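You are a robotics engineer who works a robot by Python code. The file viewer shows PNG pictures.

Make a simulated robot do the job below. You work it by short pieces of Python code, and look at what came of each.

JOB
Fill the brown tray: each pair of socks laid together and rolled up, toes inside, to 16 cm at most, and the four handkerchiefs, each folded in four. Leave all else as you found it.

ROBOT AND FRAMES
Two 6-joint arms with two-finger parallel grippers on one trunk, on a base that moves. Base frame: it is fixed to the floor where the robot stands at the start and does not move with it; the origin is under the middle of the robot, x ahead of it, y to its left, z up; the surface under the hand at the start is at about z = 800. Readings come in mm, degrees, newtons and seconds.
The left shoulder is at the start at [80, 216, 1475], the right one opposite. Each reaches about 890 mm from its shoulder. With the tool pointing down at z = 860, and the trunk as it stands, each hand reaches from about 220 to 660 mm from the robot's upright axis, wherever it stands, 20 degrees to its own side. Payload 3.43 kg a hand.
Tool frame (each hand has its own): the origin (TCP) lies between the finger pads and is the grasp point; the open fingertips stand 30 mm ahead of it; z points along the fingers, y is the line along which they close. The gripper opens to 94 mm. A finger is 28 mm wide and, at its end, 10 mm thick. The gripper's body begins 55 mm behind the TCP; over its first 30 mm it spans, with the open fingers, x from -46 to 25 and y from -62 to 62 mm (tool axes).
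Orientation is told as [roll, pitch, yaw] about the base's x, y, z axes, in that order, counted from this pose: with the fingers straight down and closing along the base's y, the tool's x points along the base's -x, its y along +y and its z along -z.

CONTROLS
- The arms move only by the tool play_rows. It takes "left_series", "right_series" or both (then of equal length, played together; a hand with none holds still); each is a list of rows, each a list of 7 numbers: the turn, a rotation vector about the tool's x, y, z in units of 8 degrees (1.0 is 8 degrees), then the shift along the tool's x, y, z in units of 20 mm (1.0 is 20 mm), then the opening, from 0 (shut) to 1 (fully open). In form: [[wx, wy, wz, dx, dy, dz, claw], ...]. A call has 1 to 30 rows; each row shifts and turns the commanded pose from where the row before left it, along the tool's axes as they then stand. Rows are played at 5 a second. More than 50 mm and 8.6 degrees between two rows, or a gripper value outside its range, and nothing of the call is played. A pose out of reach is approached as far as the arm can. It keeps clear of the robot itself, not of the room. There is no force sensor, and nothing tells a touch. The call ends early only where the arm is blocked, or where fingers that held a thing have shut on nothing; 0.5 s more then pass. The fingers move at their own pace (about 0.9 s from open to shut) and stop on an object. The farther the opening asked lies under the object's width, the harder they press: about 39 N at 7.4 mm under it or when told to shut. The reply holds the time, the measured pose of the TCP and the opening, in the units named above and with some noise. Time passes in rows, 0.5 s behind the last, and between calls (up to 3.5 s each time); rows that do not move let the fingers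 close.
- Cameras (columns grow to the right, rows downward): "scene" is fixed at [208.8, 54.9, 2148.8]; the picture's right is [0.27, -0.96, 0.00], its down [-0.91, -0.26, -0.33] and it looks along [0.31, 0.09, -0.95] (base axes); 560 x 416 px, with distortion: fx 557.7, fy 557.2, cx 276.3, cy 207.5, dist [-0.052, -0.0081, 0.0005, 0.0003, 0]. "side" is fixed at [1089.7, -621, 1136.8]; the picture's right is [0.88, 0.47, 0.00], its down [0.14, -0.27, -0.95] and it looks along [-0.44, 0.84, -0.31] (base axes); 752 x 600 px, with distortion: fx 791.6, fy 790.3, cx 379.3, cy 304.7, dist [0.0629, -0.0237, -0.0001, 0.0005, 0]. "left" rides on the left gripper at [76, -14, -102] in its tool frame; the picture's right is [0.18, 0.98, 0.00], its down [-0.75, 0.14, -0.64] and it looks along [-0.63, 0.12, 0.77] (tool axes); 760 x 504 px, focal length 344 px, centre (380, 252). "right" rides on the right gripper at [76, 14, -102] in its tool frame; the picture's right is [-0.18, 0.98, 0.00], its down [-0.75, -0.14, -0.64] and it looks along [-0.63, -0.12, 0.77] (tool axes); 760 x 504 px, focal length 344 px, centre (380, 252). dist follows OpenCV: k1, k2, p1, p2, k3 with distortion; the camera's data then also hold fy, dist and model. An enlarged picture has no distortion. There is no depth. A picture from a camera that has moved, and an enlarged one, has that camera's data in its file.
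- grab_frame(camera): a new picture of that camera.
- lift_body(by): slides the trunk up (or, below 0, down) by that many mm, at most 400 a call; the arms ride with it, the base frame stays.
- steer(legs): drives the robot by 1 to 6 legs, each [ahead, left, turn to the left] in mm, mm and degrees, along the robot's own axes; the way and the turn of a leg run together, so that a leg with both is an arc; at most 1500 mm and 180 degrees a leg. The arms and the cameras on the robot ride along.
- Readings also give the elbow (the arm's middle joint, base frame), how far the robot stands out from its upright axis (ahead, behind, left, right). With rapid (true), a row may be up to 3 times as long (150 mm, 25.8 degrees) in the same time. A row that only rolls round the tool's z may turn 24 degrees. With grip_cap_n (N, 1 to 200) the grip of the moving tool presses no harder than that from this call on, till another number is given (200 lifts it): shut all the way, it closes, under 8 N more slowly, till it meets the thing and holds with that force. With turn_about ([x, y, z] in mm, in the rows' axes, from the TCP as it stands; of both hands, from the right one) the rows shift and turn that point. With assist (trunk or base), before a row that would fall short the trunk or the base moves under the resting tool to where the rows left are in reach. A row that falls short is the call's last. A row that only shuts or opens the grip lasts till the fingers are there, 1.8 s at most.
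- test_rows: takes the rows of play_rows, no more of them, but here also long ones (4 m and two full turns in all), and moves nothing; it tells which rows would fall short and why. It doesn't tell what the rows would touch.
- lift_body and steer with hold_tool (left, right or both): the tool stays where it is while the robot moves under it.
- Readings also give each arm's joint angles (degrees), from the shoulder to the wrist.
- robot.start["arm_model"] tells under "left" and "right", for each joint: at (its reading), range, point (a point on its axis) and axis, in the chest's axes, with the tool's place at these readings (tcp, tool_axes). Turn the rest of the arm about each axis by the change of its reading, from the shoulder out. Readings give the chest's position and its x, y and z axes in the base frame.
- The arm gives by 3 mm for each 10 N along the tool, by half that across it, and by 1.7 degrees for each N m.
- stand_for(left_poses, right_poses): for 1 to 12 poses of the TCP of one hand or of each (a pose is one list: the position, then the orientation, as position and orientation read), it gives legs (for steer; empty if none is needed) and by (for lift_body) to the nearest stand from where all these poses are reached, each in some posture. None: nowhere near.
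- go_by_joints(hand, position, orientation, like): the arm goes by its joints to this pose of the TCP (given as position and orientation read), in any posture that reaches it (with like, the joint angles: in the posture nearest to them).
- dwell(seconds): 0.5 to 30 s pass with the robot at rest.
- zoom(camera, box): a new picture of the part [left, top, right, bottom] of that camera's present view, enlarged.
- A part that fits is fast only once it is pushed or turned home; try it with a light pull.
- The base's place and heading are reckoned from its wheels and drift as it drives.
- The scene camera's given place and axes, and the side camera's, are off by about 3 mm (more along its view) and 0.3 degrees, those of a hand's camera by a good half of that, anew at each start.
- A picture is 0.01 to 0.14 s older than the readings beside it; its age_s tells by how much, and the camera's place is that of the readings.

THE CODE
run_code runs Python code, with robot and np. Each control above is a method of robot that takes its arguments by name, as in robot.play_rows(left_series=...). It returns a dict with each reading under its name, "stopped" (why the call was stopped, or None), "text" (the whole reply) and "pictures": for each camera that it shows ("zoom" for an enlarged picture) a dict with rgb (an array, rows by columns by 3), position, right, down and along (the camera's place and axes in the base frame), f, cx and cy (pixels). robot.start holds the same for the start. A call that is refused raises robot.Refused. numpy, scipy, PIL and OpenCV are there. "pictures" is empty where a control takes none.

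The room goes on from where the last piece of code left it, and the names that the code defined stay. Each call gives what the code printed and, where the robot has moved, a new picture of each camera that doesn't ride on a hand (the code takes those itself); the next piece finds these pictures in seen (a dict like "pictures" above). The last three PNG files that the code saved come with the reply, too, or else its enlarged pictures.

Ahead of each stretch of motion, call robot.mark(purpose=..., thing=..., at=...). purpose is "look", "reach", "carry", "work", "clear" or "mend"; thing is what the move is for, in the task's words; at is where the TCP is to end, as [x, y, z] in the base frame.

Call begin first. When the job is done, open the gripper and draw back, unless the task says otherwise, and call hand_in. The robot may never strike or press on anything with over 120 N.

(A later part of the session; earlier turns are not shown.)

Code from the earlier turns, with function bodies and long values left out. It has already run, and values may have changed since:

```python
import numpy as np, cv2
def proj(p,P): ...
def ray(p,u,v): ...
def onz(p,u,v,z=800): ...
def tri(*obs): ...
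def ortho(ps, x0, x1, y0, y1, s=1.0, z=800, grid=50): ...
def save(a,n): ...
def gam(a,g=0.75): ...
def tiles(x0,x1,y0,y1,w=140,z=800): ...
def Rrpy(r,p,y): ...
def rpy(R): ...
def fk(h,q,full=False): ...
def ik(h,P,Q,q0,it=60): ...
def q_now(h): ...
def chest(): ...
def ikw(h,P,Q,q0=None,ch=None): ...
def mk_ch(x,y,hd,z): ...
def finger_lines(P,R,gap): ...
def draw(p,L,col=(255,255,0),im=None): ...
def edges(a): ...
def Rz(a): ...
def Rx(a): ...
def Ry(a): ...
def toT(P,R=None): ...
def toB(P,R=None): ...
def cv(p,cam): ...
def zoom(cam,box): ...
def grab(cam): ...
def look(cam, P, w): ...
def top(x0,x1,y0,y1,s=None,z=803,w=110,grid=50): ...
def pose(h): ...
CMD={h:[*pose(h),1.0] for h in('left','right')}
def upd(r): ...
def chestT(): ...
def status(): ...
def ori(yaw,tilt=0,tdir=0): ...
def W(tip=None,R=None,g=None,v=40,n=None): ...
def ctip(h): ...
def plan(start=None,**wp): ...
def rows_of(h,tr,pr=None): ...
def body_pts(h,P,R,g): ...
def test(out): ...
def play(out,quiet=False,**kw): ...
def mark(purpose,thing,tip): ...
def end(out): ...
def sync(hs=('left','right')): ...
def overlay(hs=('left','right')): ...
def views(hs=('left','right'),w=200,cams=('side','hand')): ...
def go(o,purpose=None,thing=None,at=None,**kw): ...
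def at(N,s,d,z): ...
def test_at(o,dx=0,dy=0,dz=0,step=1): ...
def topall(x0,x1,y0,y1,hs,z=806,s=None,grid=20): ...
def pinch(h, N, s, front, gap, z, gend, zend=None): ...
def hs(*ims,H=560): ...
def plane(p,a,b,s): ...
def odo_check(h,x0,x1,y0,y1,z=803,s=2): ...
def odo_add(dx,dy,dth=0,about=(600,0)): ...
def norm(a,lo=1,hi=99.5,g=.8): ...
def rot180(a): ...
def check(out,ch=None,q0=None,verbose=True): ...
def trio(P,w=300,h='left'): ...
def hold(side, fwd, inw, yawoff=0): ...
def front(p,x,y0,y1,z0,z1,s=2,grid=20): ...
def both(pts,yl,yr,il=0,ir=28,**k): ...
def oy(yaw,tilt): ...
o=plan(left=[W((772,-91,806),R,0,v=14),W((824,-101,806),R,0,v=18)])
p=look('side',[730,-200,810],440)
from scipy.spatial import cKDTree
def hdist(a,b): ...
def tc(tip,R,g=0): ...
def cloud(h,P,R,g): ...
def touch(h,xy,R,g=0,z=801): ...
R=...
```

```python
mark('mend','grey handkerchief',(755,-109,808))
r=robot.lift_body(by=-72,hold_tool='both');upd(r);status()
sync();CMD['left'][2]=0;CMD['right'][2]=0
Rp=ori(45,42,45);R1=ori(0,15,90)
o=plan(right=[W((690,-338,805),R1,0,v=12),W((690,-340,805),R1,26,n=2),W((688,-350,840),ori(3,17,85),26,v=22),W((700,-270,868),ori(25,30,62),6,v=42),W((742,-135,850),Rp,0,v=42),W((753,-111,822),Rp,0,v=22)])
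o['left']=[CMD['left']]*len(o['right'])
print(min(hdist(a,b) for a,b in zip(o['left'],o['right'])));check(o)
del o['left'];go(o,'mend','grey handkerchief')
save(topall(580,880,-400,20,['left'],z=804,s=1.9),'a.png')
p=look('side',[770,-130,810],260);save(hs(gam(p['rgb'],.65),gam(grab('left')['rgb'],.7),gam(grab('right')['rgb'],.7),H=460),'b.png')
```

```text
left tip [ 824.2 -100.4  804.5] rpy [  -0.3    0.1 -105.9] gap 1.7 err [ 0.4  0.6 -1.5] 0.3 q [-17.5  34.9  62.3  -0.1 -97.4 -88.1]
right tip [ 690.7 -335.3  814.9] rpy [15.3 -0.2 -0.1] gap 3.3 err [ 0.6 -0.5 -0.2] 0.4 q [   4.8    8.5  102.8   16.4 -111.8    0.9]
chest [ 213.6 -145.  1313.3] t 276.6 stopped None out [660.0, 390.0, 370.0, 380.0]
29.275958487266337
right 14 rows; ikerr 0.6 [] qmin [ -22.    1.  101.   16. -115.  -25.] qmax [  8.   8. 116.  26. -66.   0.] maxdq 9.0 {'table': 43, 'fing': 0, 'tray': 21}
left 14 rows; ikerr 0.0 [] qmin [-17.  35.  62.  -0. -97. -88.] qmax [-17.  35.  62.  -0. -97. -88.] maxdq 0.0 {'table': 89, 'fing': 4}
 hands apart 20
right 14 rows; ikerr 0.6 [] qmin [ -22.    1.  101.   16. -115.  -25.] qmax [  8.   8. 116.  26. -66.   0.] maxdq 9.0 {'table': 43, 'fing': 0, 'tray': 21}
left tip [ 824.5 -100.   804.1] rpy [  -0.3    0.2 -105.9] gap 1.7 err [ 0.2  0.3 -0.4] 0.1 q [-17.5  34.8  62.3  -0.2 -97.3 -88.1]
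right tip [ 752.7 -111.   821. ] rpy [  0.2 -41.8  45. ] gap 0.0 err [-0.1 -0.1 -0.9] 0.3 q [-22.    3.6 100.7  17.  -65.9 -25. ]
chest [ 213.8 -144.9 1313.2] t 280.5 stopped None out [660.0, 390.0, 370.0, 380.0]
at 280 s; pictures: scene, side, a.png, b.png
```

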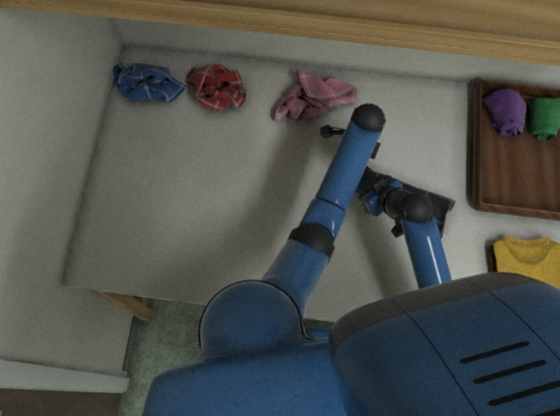

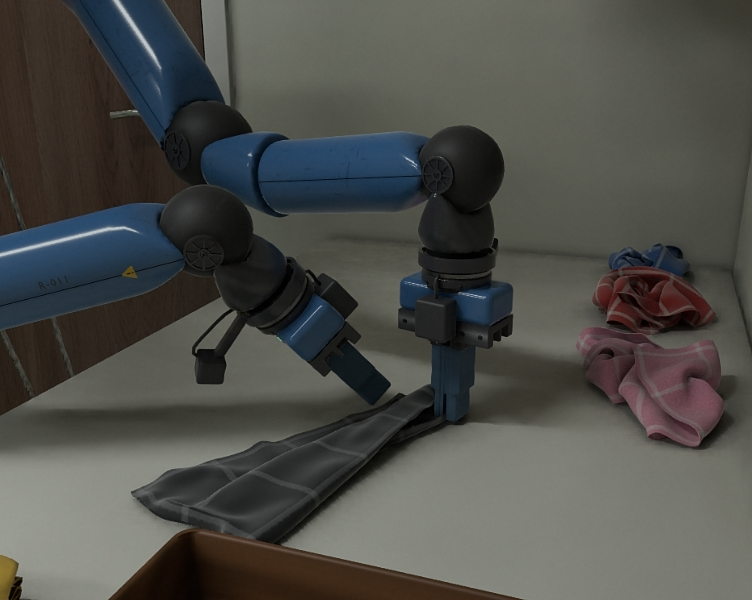

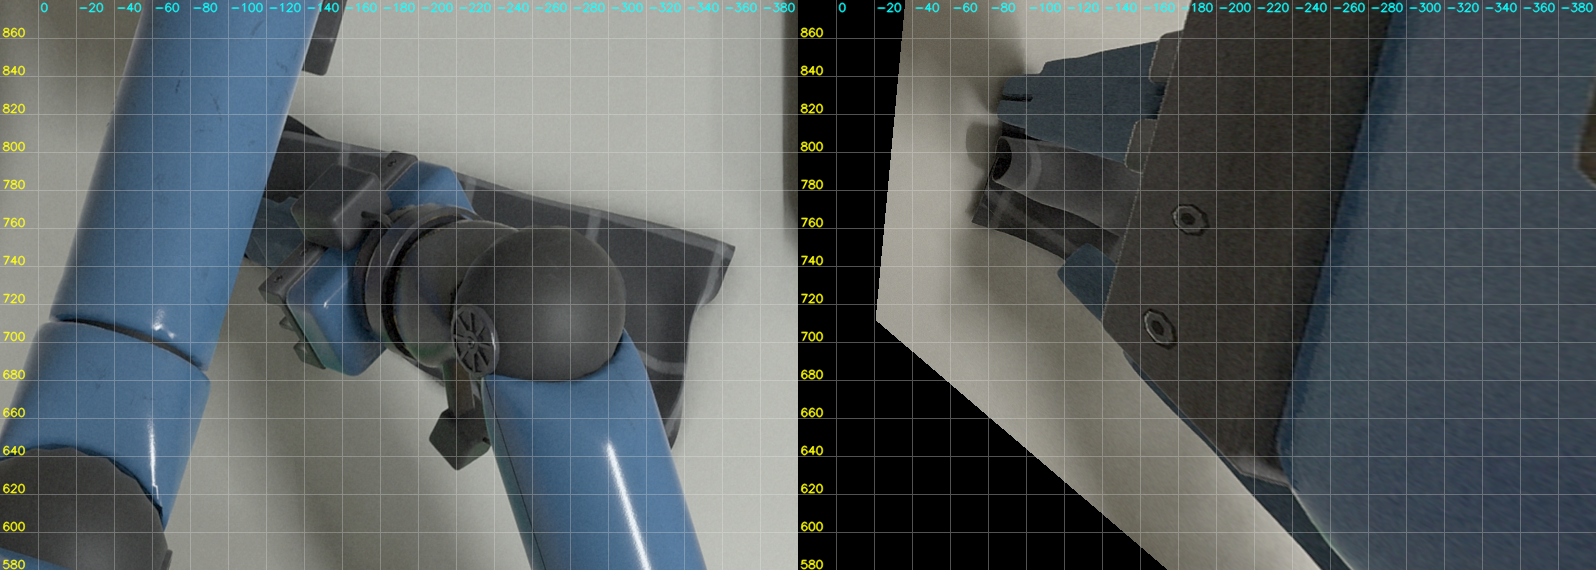

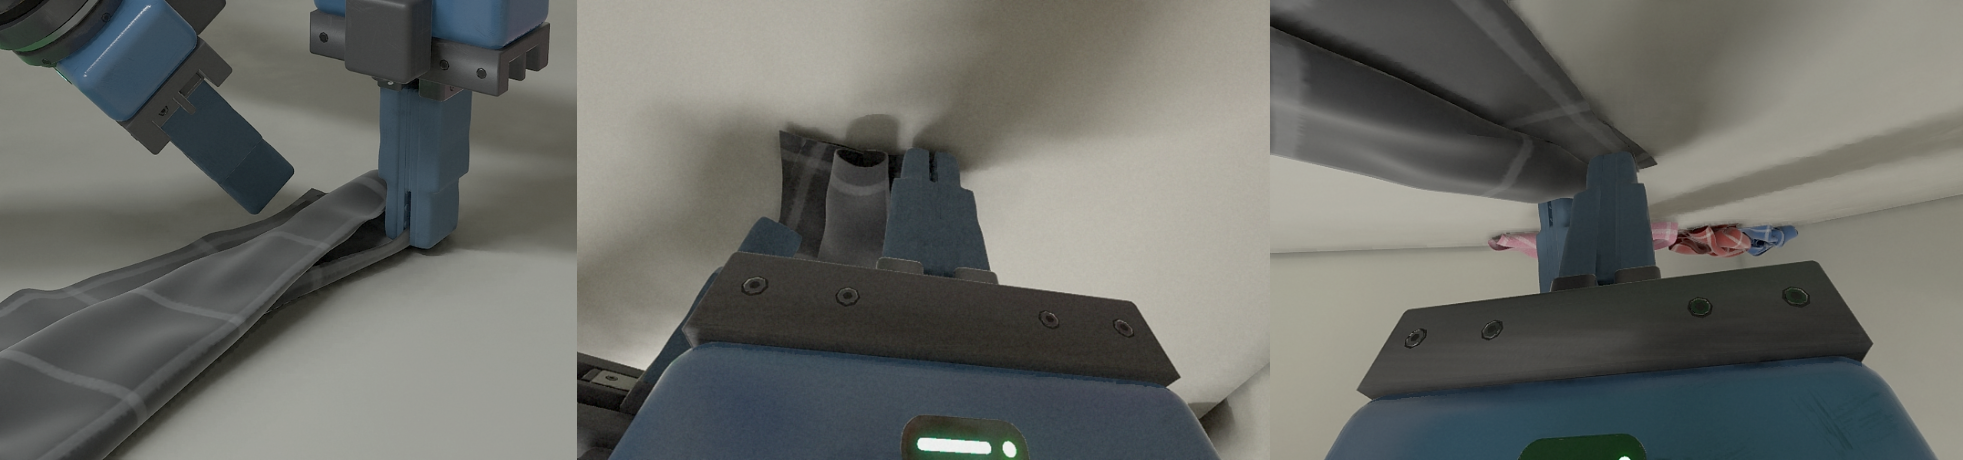

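```python
o=plan(right=[W((763,-107,815),Rp,0,v=12),W((765,-106,807.5),Rp,0,v=8),W(n=1),W(n=2),W(n=2)],
       left=[W(),W(),W(n=1),W((850,-115,805),ori(-111,0),0,v=15),W((871,-134,805),ori(-116,0),0,v=15)])
print(min(hdist(a,b) for a,b in zip(o['left'],o['right'])));go(o,'mend','grey handkerchief')
save(topall(580,920,-400,20,['left'],z=804,s=1.9),'a.png')
p=look('side',[790,-180,810],400);save(hs(gam(p['rgb'],.65),gam(grab('left')['rgb'],.7),gam(grab('right')['rgb'],.7),H=460),'b.png')
```

```text
17.418684790362235
right 8 rows; ikerr 0.0 [] qmin [-22.   5.  96.  17. -64. -26.] qmax [-22.   5.  98.  17. -63. -25.] maxdq 2.0 {'table': 29, 'fing': 0}
left 8 rows; ikerr 0.0 [] qmin [-19.  35.  36.  -0. -97. -96.] qmax [-18.  49.  62.  -0. -85. -88.] maxdq 7.0 {'table': 89, 'fing': 4}
 hands apart 21
left tip [ 871.3 -133.5  805.5] rpy [   0.     0.  -115.8] gap 1.7 err [0.3 0.5 0.5] 0.2 q [-19.   49.1  36.1   0.1 -85.2 -96.4]
right tip [ 765.5 -105.6  810. ] rpy [  0.  -42.3  45.1] gap 0.0 err [0.5 0.3 2.4] 0.3 q [-22.1   5.4  96.2  17.4 -62.9 -25.9]
chest [ 213.2 -145.1 1313.3] t 282.5 stopped None out [710.0, 390.0, 370.0, 380.0]
at 282 s; pictures: scene, side, a.png, b.png
```

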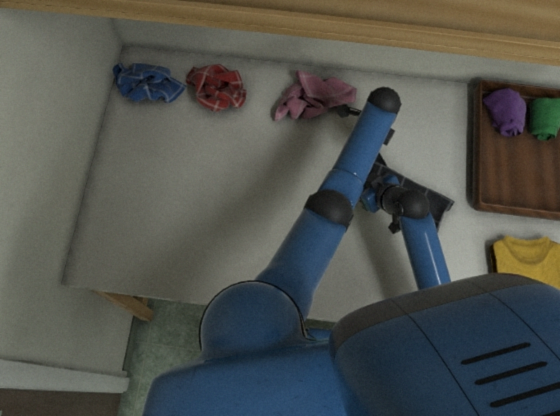

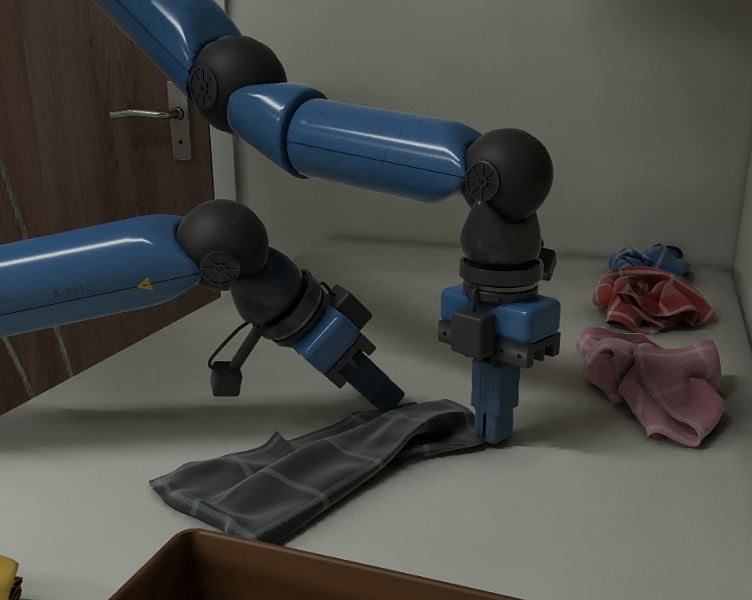

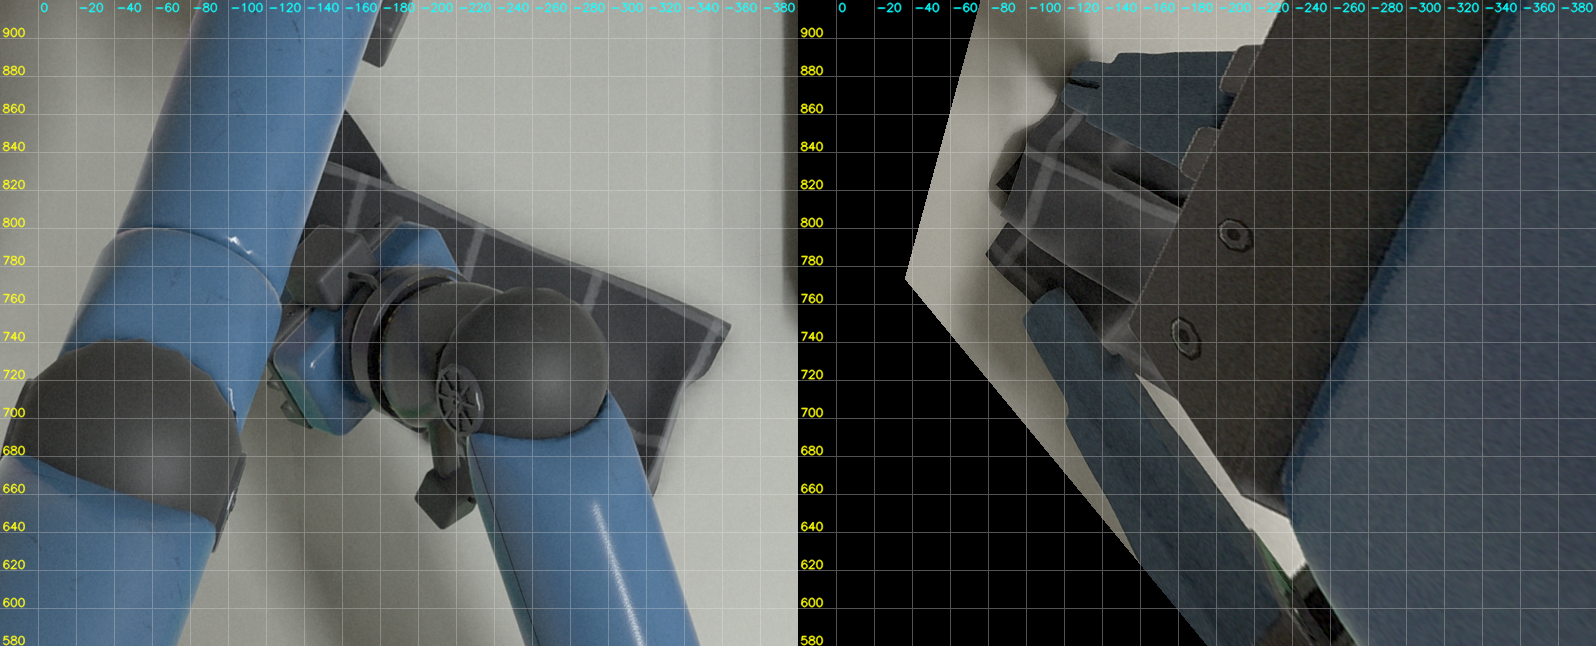

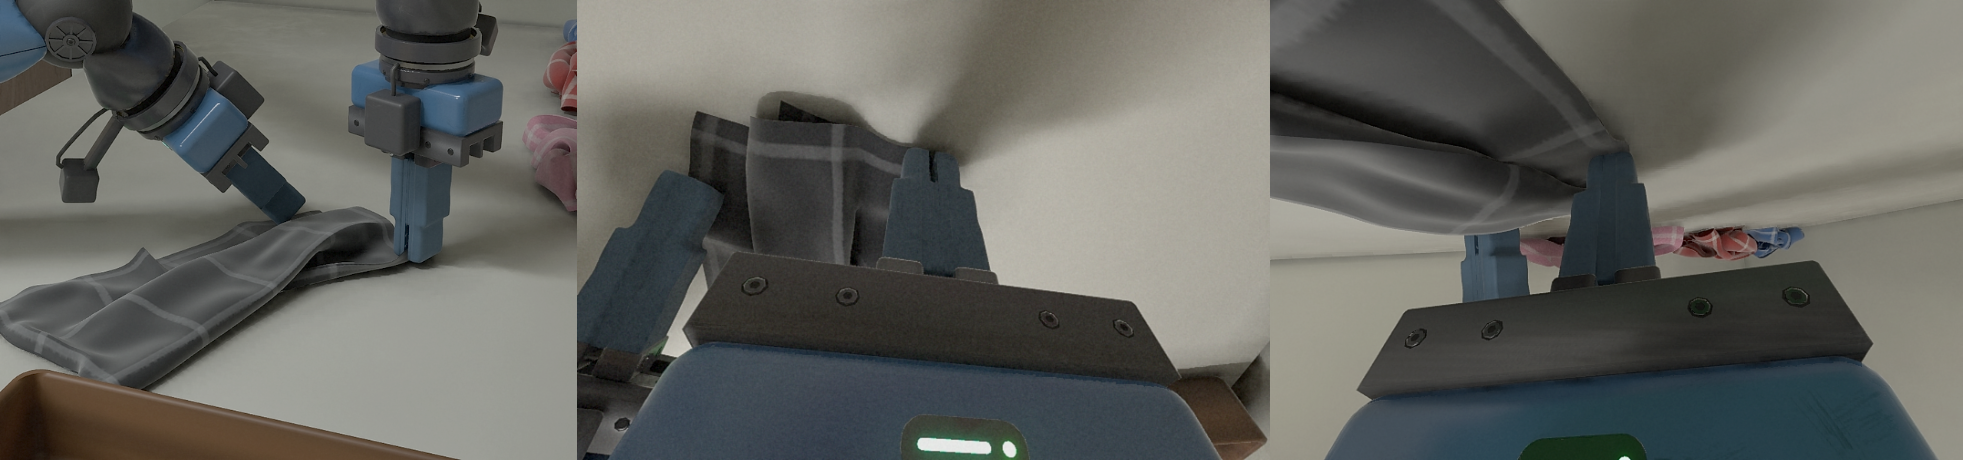

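```python
Rq=ori(69,0)
o=plan(right=[W((757,-115,828),Rp,0,v=22),W((740,-220,862),ori(55,22,45),16,v=40),W((748,-350,850),Rq,32,v=40)])
go(o,'mend','grey handkerchief')
save(topall(600,920,-410,-40,['right'],z=804,s=2.1),'a.png')
p=look('side',[750,-300,810],280);save(hs(gam(p['rgb'],.65),gam(grab('right')['rgb'],.7),H=560),'b.png')
```

```text
right 8 rows; ikerr 1.1 [] qmin [ -22.    4.   96.   -0. -115.  -68.] qmax [ -2.  19. 109.  17. -66. -25.] maxdq 11.0 {'table': 46, 'fing': 16, 'tray': 38}
left tip [ 871.3 -133.6  804.8] rpy [   0.    -0.1 -115.8] gap 1.7 err [ 0.3  0.5 -0.2] 0.2 q [-19.1  48.9  36.5   0.1 -85.4 -96.4]
right tip [ 749.4 -350.6  847.5] rpy [ 0.3 -0.1 69.1] gap 32.3 err [ 1.5 -0.7 -2.5] 0.3 q [  -1.6   19.2   95.6    0.2 -115.1  -67.8]
chest [ 214.1 -145.2 1313.2] t 284.6 stopped None out [710.0, 390.0, 370.0, 380.0]
at 285 s; pictures: scene, side, a.png, b.png
```

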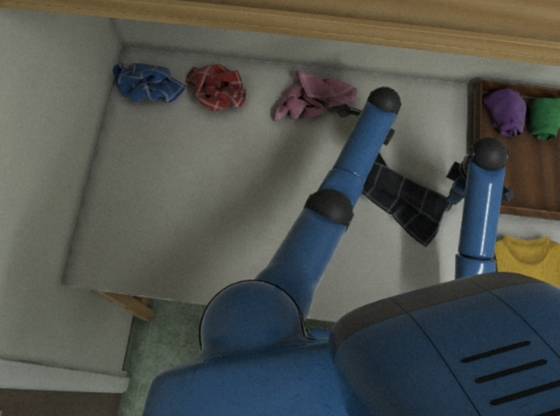

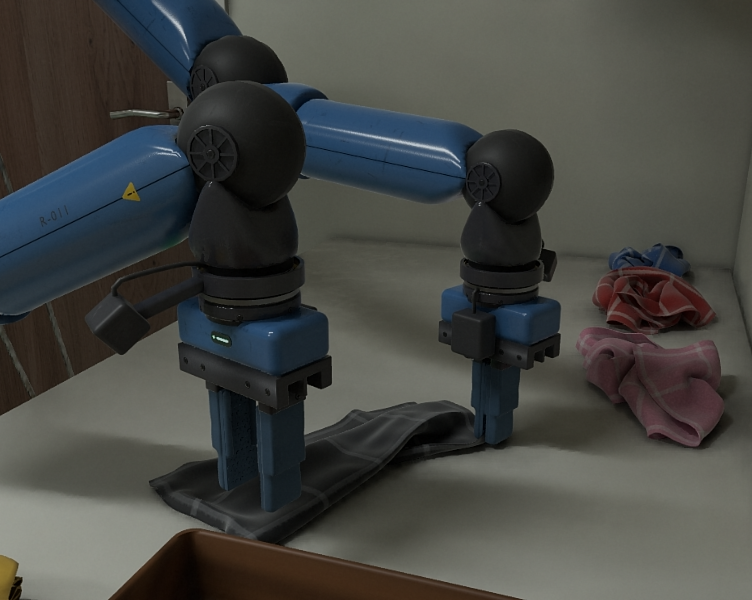

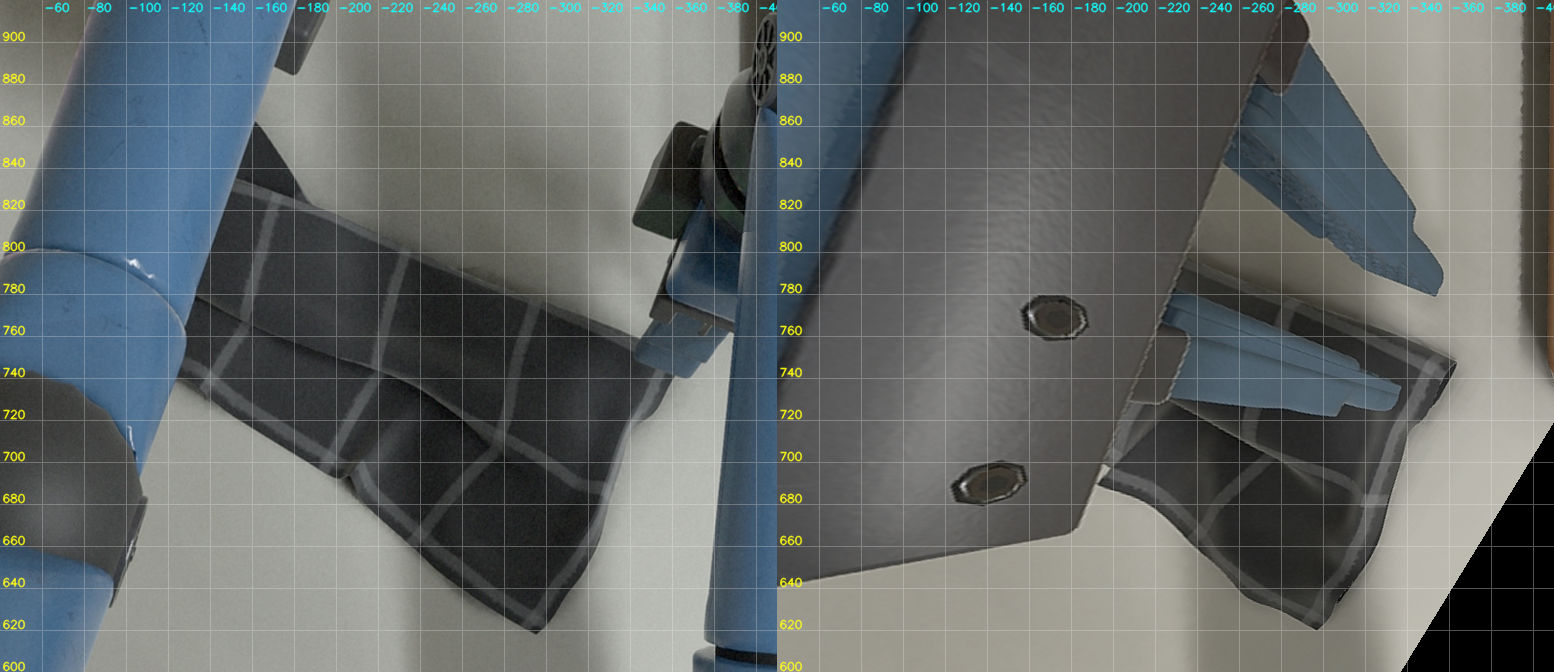

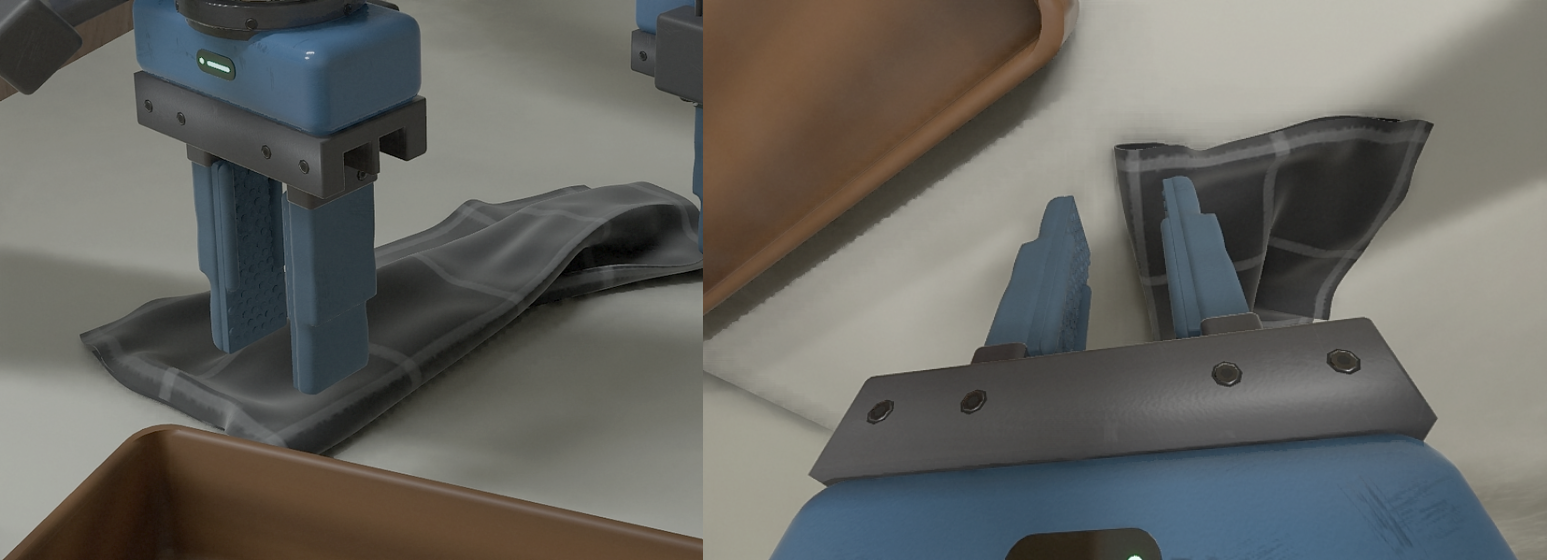

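```python
Rq=ori(68,0)
o=plan(right=[W((748,-349.7,815),Rq,32,v=22),W((747.8,-349.5,799.4),Rq,32,v=10),W((744,-348,799.4),Rq,12,n=2),W((742,-347,799.4),Rq,0,n=1),W(None,None,0,n=2)])
go(o,'mend','grey handkerchief')
save(views(('right',),160),'a.png')
o=plan(left=[W((866,-129,830),ori(-116,3,-26),0,v=20),W((825,-102,910),hold('left',16,0,-16),0,v=35),W((765,-77,965),hold('left',24,0),0,v=35)],
       right=[W((741,-346,830),ori(66,5,-26),0,v=20),W((750,-344,910),hold('right',17,0,-16),0,v=35),W((765,-335,965),hold('right',24,0),0,v=35)])
check(o);print([round(np.linalg.norm((a[0]+30*a[1][:,2])-(b[0]+30*b[1][:,2]))) for a,b in zip(o['left'],o['right'])])
```

```text
right 9 rows; ikerr 0.0 [] qmin [  -2.   16.   90.   -0. -112.  -67.] qmax [  -2.   18.   94.   -0. -107.  -66.] maxdq 3.0 {'table': 84, 'fing': 0, 'tray': 35}
left tip [ 870.8 -133.4  805.4] rpy [   0.    -0.1 -115.8] gap 1.7 err [-0.2  0.6  0.4] 0.2 q [-19.1  48.9  36.5   0.1 -85.4 -96.4]
right tip [ 743.5 -347.4  801.5] rpy [ 0.1  0.1 67.8] gap 2.0 err [ 1.6 -0.3  2.1] 0.2 q [  -2.1   16.5   91.     0.  -107.6  -66.1]
chest [ 213.3 -144.8 1313.2] t 286.5 stopped None out [710.0, 390.0, 370.0, 380.0]
left 7 rows; ikerr 0.0 [] qmin [ -21.   19.   46.   -9. -112.  -97.] qmax [-18.  45. 116.   0. -89. -74.] maxdq 15.0 {'fing': 18}
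right 7 rows; ikerr 0.0 [] qmin [  -5.   13.   96.   -6. -113.  -87.] qmax [  -3.   16.  121.   -2. -108.  -65.] maxdq 6.0 {'table': 98, 'fing': 16, 'tray': 44}
 hands apart 138
[250, 251, 251, 253, 254, 255, 258]
at 287 s; pictures: scene, side, a.png
```

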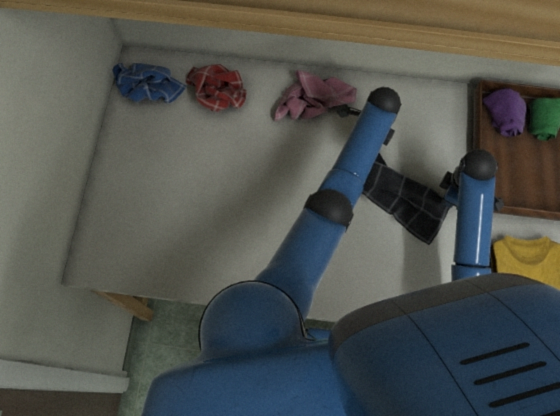

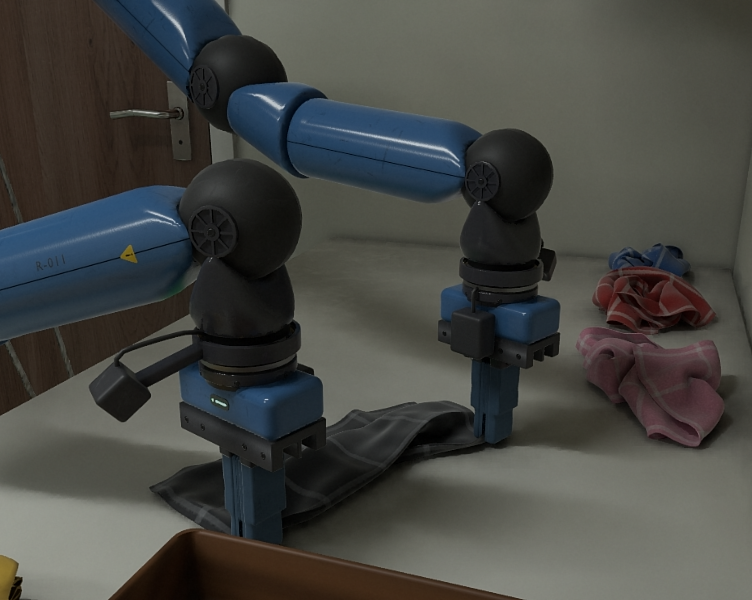

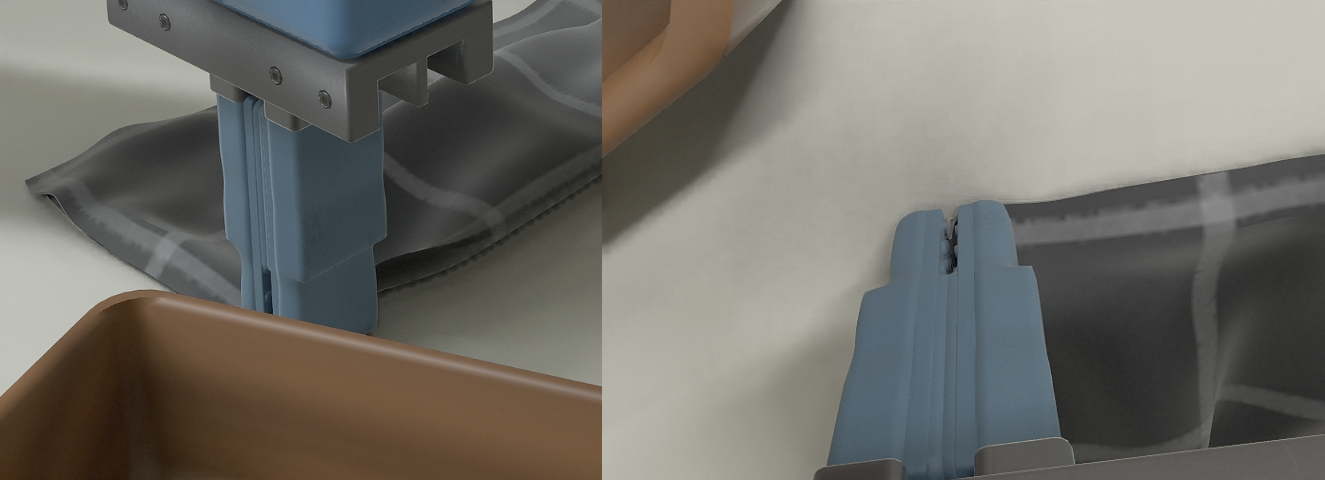

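```python
go(o,'mend','grey handkerchief')
p=look('side',[765,-205,890],420);save(hs(gam(p['rgb'],.65),gam(look('scene',[765,-205,890],420)['rgb'],.65),H=600),'a.png')
save(hs(gam(grab('left')['rgb'],.7),gam(grab('right')['rgb'],.7)),'b.png')
```

```text
left 7 rows; ikerr 0.0 [] qmin [ -21.   19.   46.   -9. -112.  -97.] qmax [-18.  45. 116.   0. -89. -74.] maxdq 15.0 {'fing': 18}
right 7 rows; ikerr 0.0 [] qmin [  -5.   13.   96.   -6. -113.  -87.] qmax [  -3.   16.  121.   -2. -108.  -65.] maxdq 6.0 {'table': 98, 'fing': 16, 'tray': 44}
 hands apart 138
left tip [764.3 -76.6 965. ] rpy [ 24.2  -0.1 -89.9] gap 1.7 err [-0.8  0.4 -0. ] 0.2 q [ -21.1   18.5  116.4   -9.3 -111.9  -73.7]
right tip [ 765.4 -335.   964.5] rpy [-23.8   0.2  90.1] gap 2.0 err [ 0.5  0.1 -0.5] 0.3 q [  -4.4   15.8  120.7   -1.9 -112.7  -87.3]
chest [ 213.2 -144.9 1313.2] t 288.9 stopped None out [560.0, 390.0, 370.0, 380.0]
at 290 s; pictures: scene, side, a.png, b.png
```

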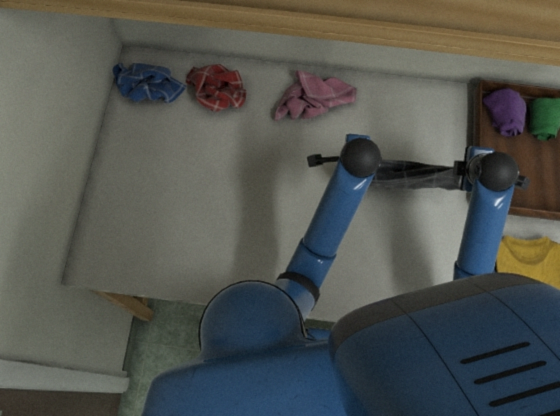

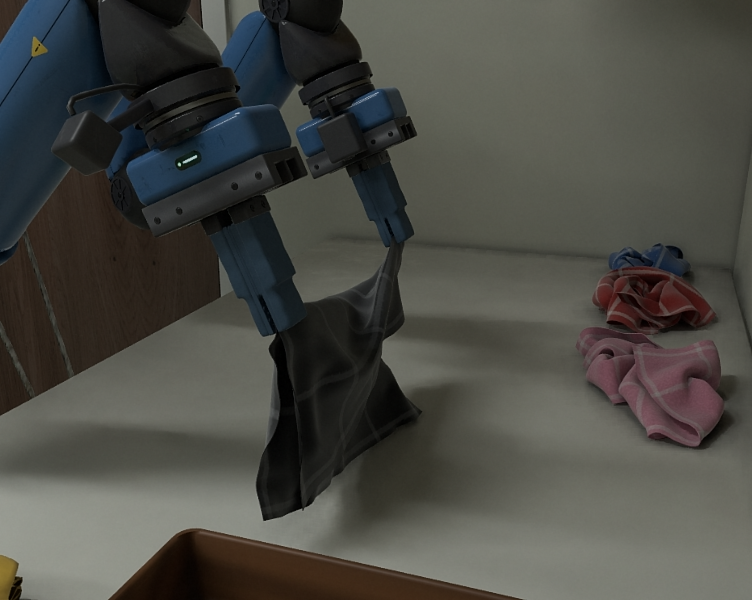

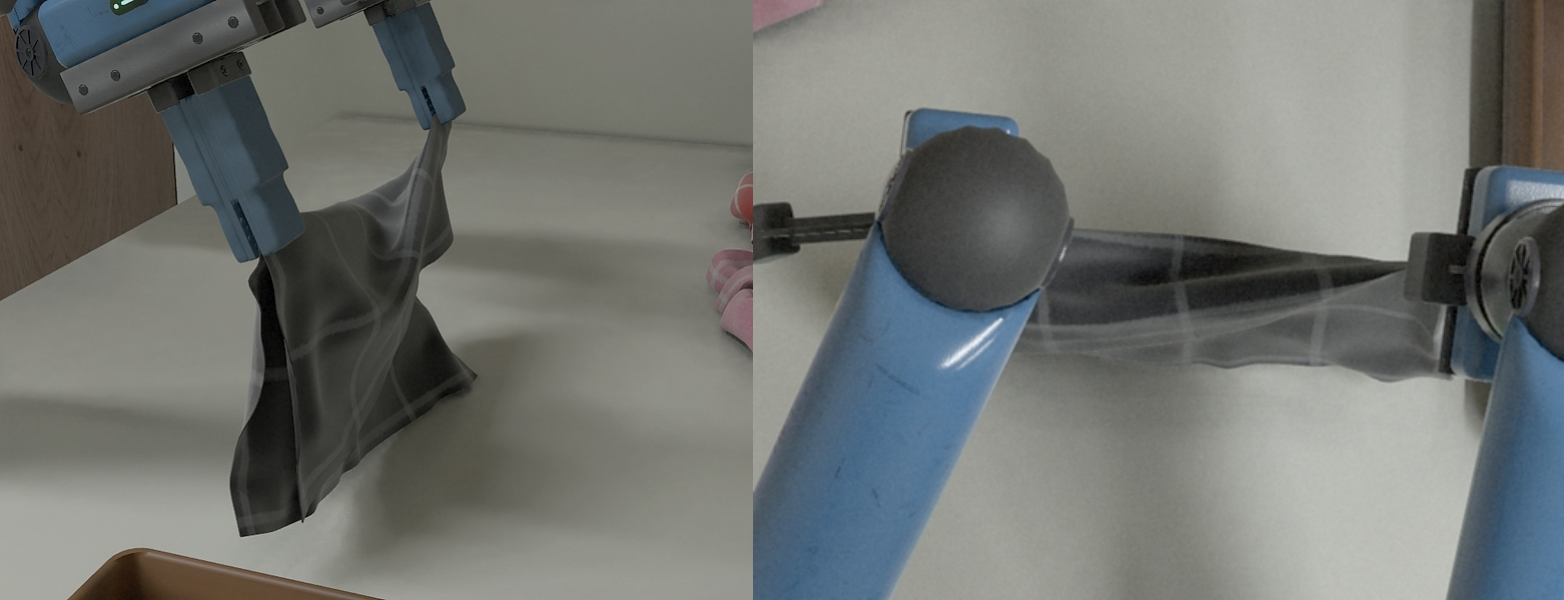

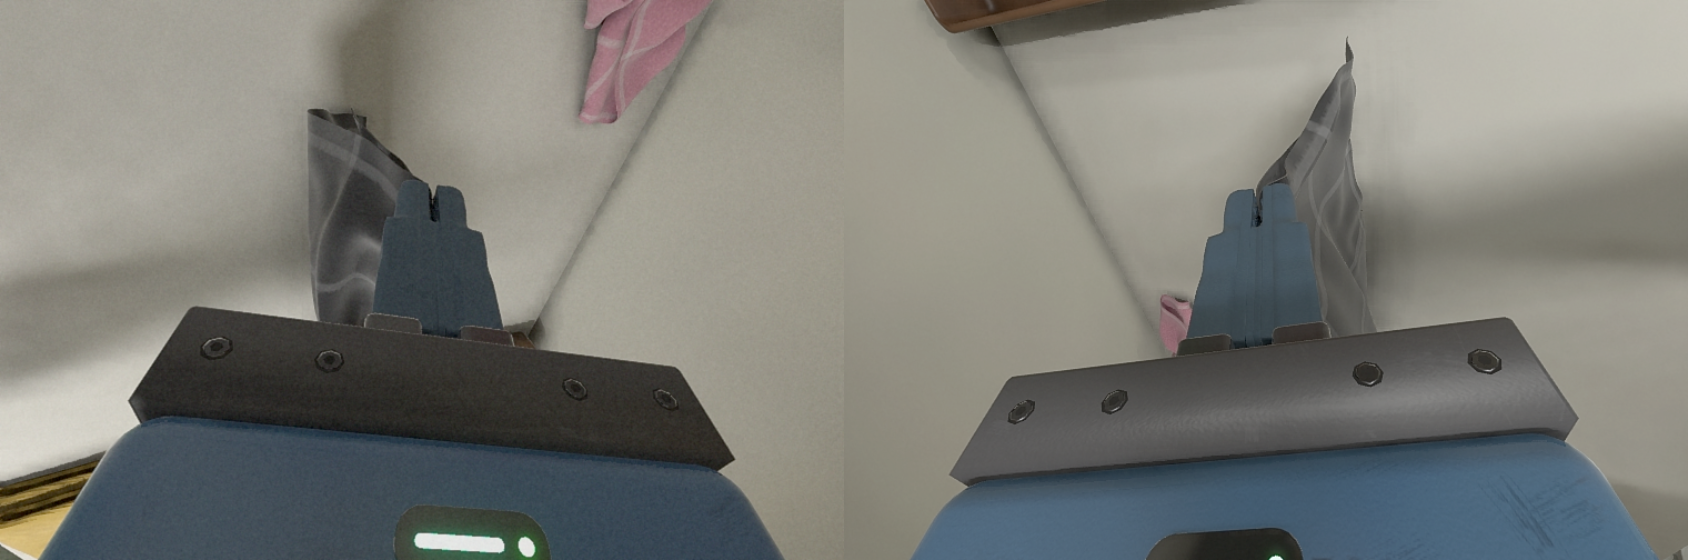

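```python
o=plan(left=[W((765,-72,965),hold('left',22,0),0,n=2)],right=[W((765,-339,965),hold('right',23,0),0,n=2)])
go(o,'mend','grey handkerchief')
p=look('side',[765,-205,890],380);save(hs(gam(p['rgb'],.65),gam(look('scene',[765,-205,890],420)['rgb'],.65),H=600),'a.png')
save(hs(gam(grab('left')['rgb'],.7),gam(grab('right')['rgb'],.7)),'b.png')
```

```text
left 2 rows; ikerr 0.0 [] qmin [ -21.   19.  115.   -9. -114.  -74.] qmax [ -20.   20.  116.   -8. -113.  -74.] maxdq 1.0 {}
right 2 rows; ikerr 0.0 [] qmin [  -4.   16.  120.   -2. -114.  -88.] qmax [  -4.   16.  121.   -1. -113.  -87.] maxdq 1.0 {}
 hands apart 150
left tip [764.  -72.4 965.2] rpy [ 22.3  -0.2 -90.1] gap 1.7 err [-1.1 -0.2  0.2] 0.4 q [ -20.    19.4  115.8   -8.1 -113.9  -74.2]
right tip [ 765.5 -338.9  964. ] rpy [-22.9   0.3  90.1] gap 2.0 err [ 0.6  0.3 -1. ] 0.3 q [  -3.8   16.3  120.2   -1.7 -113.6  -87.7]
chest [ 213.7 -145.  1313.2] t 291.0 stopped None out [560.0, 390.0, 370.0, 380.0]
at 291 s; pictures: scene, side, a.png, b.png
```

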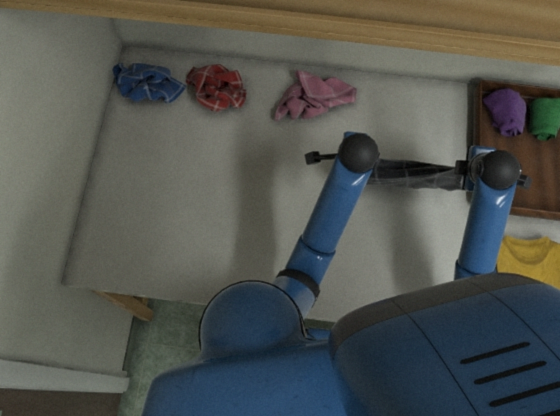

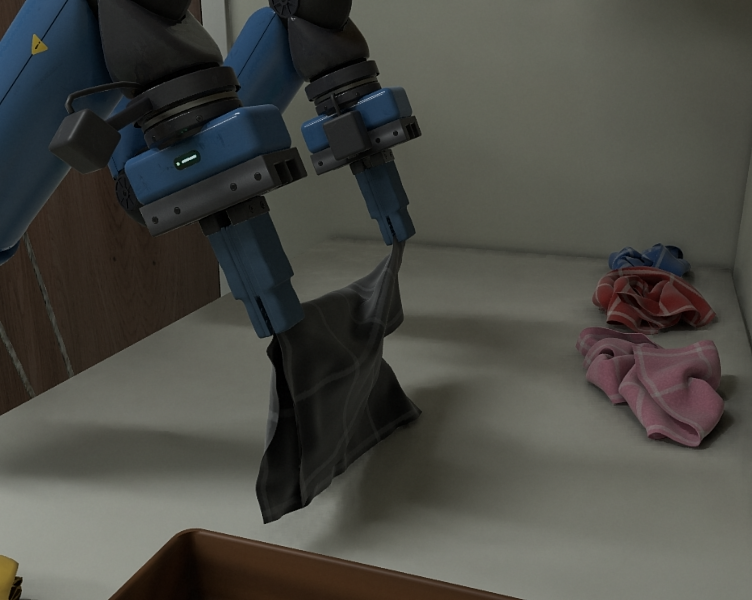

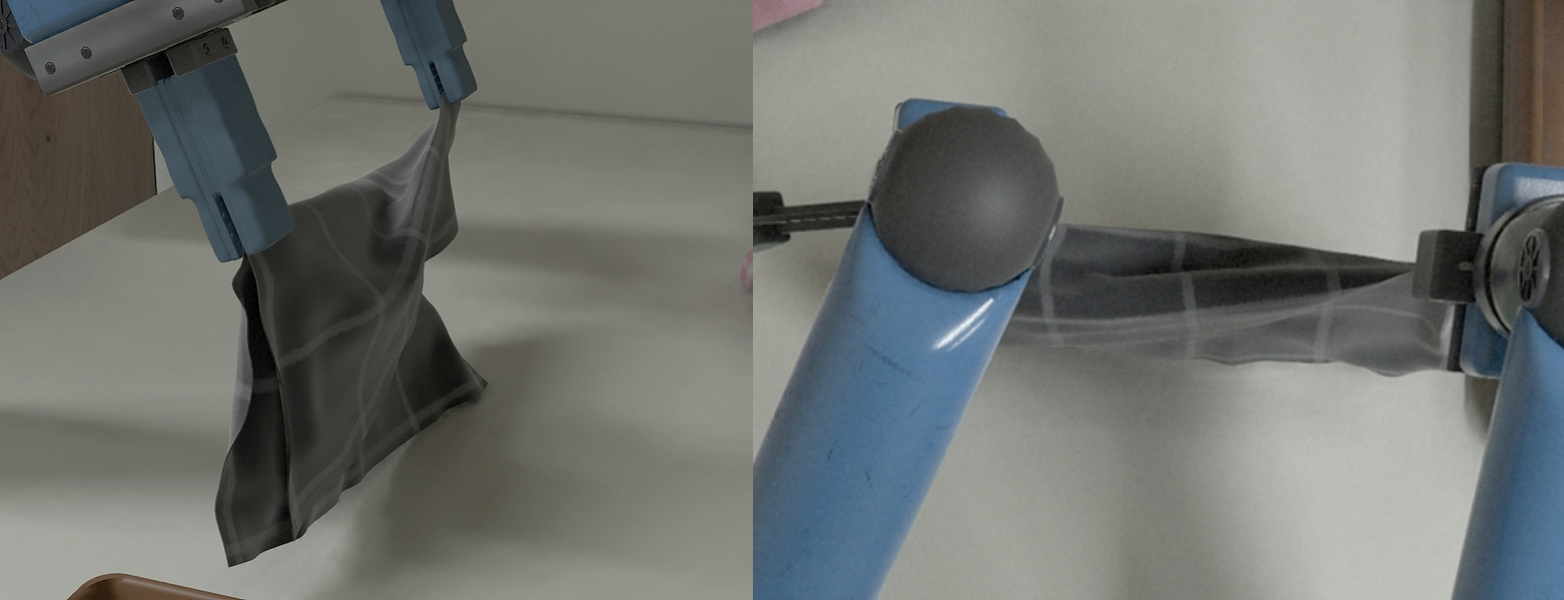

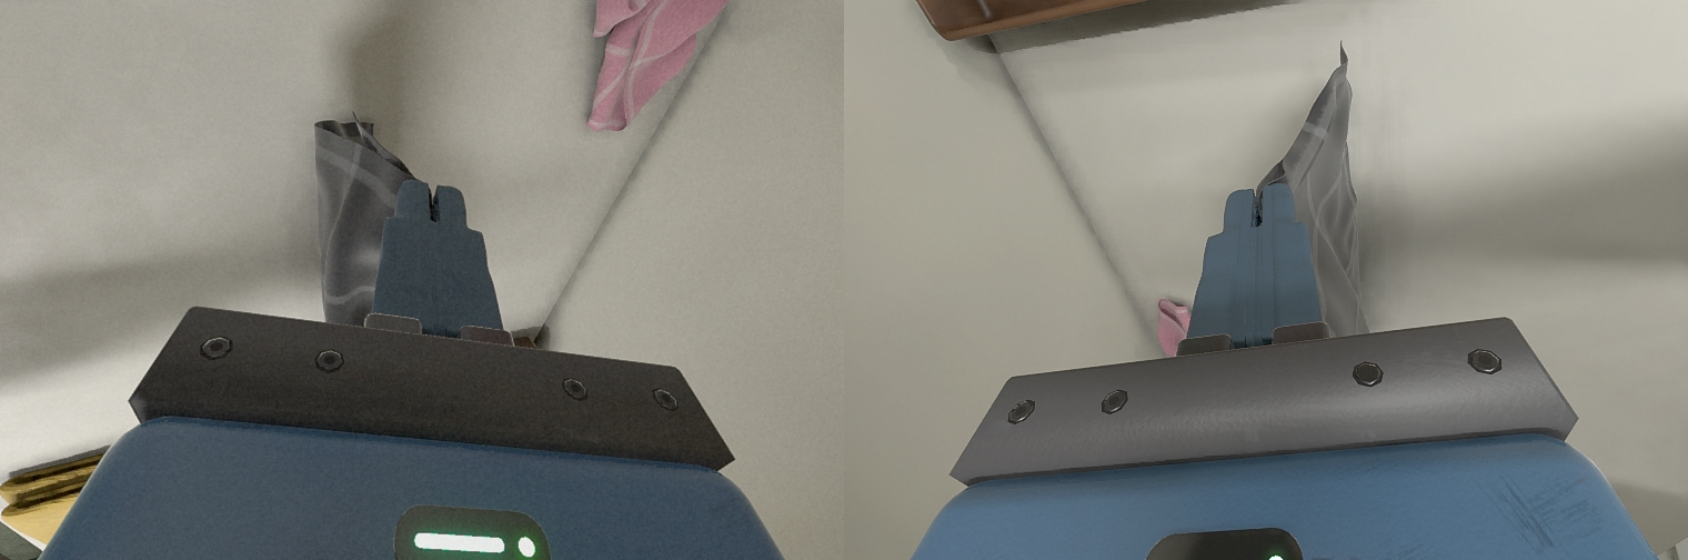

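```python
def both2(c,ang,half,pts,inw=(0,0),v=35,g=0):
    n=np.array([np.cos(np.radians(ang)),np.sin(np.radians(ang))]);a=np.array([-n[1],n[0]]);c=np.array(c,float);o={'left':[],'right':[]}
    for p in pts:
        d,z,t=p[:3];vv=p[3] if len(p)>3 else v
        for h,s,iw in (('left',1,inw[0]),('right',-1,inw[1])):
            xy=c+d*n+s*half*a;o[h].append(W((xy[0],xy[1],z),hold(h,t,iw,ang),g,v=vv))
    return o
wp=both2((854,-211),9,135,[(-148,950,35,30),(-138,925,30,22),(-100,888,21,28),(-50,842,10,28),(0,806,0,24)])
o=plan(**wp);go(o,'mend','grey handkerchief')
save(topall(660,920,-410,-40,['left','right'],z=804,s=1.7),'a.png')
p=look('side',[800,-220,810],420);save(gam(p['rgb'],.65),'b.png')
```

```text
left 12 rows; ikerr 0.0 [] qmin [ -36.    5.   62.  -24. -113.  -69.] qmax [-15.  35. 129.  -0. -97. -57.] maxdq 11.0 {'table': 90, 'fing': 6}
right 12 rows; ikerr 0.0 [] qmin [  -2.    3.   52.   -0. -111. -100.] qmax [  4.  41. 131.   8. -93. -92.] maxdq 14.0 {'table': 87, 'fing': 6, 'tray': 41}
 hands apart 155
left tip [833.4 -77.8 804.9] rpy [  0.   0. -81.] gap 1.7 err [ 0.5 -0.2 -1.1] 0.0 q [-15.   35.   62.1  -0.1 -97.1 -65.6]
right tip [ 876.  -343.7  803.4] rpy [ 0.3  0.3 99.3] gap 2.0 err [ 1.   0.8 -2.6] 0.5 q [ -2.2  41.1  50.9  -0.3 -92.3 -97.5]
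chest [ 214.2 -144.9 1313.2] t 294.6 stopped None out [720.0, 390.0, 370.0, 380.0]
at 295 s; pictures: scene, side, a.png, b.png
```

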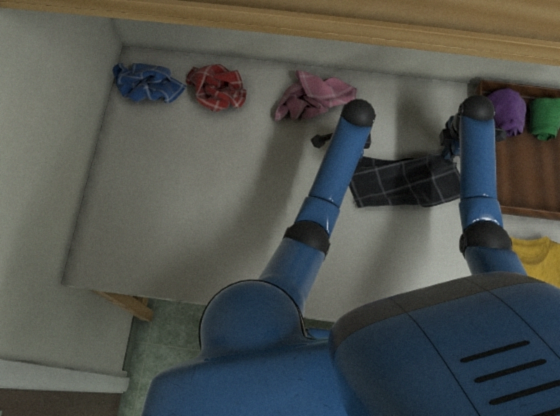

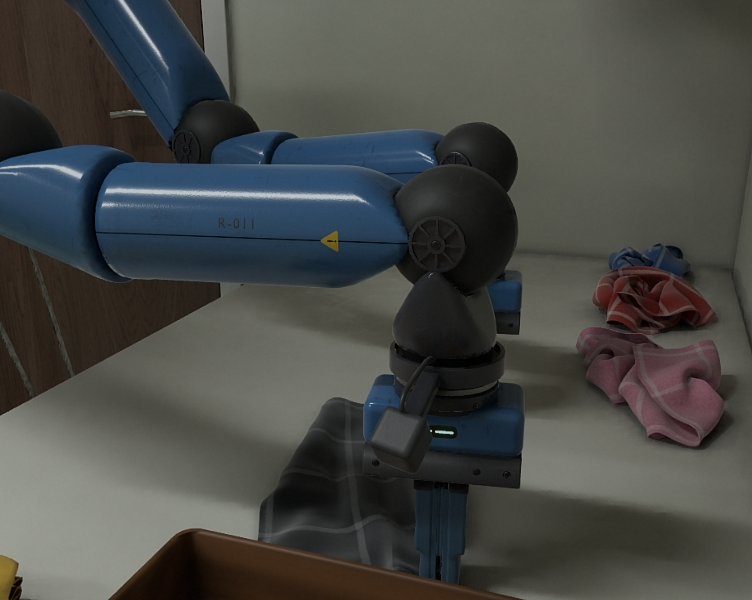

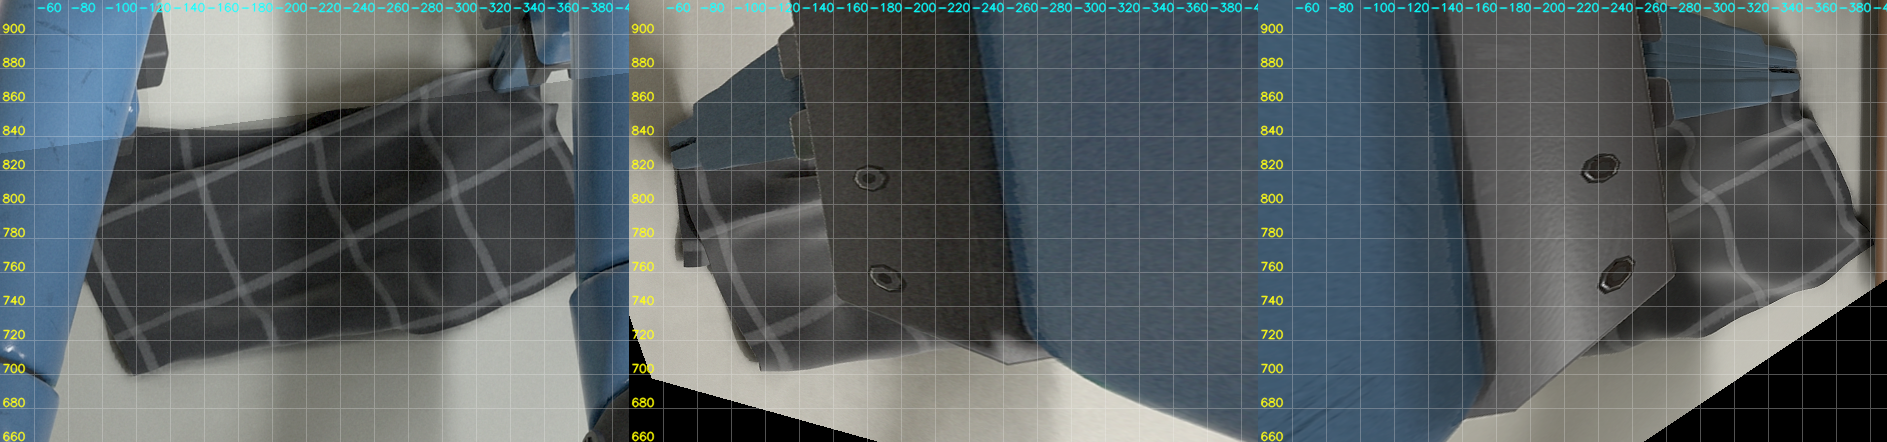

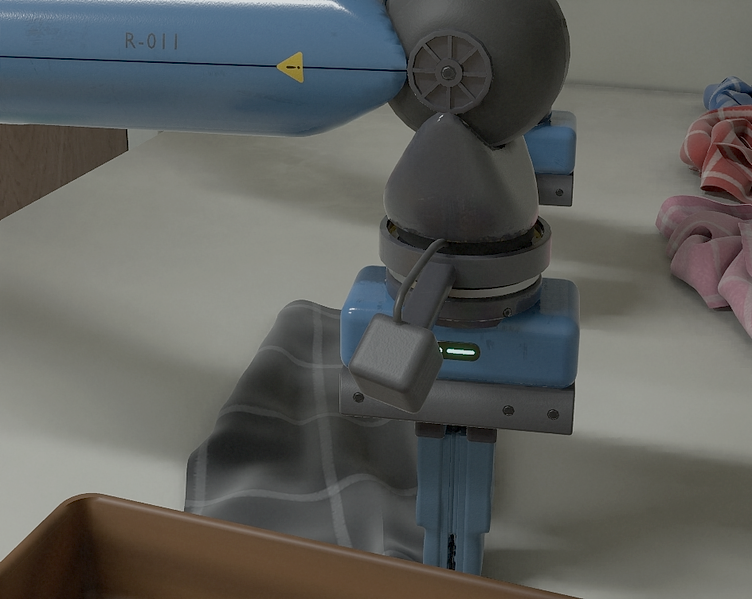

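```python
save(top(680,900,-400,-60,3.6,804,w=80,grid=20),'a.png')
pa=zoom('left',[150,40,470,252]);save(gam(pa['rgb'],.55),'b.png')
pb=zoom('right',[340,0,760,278]);save(gam(pb['rgb'],.55),'c.png')
```

```text
at 295 s; pictures: a.png, b.png, c.png
```

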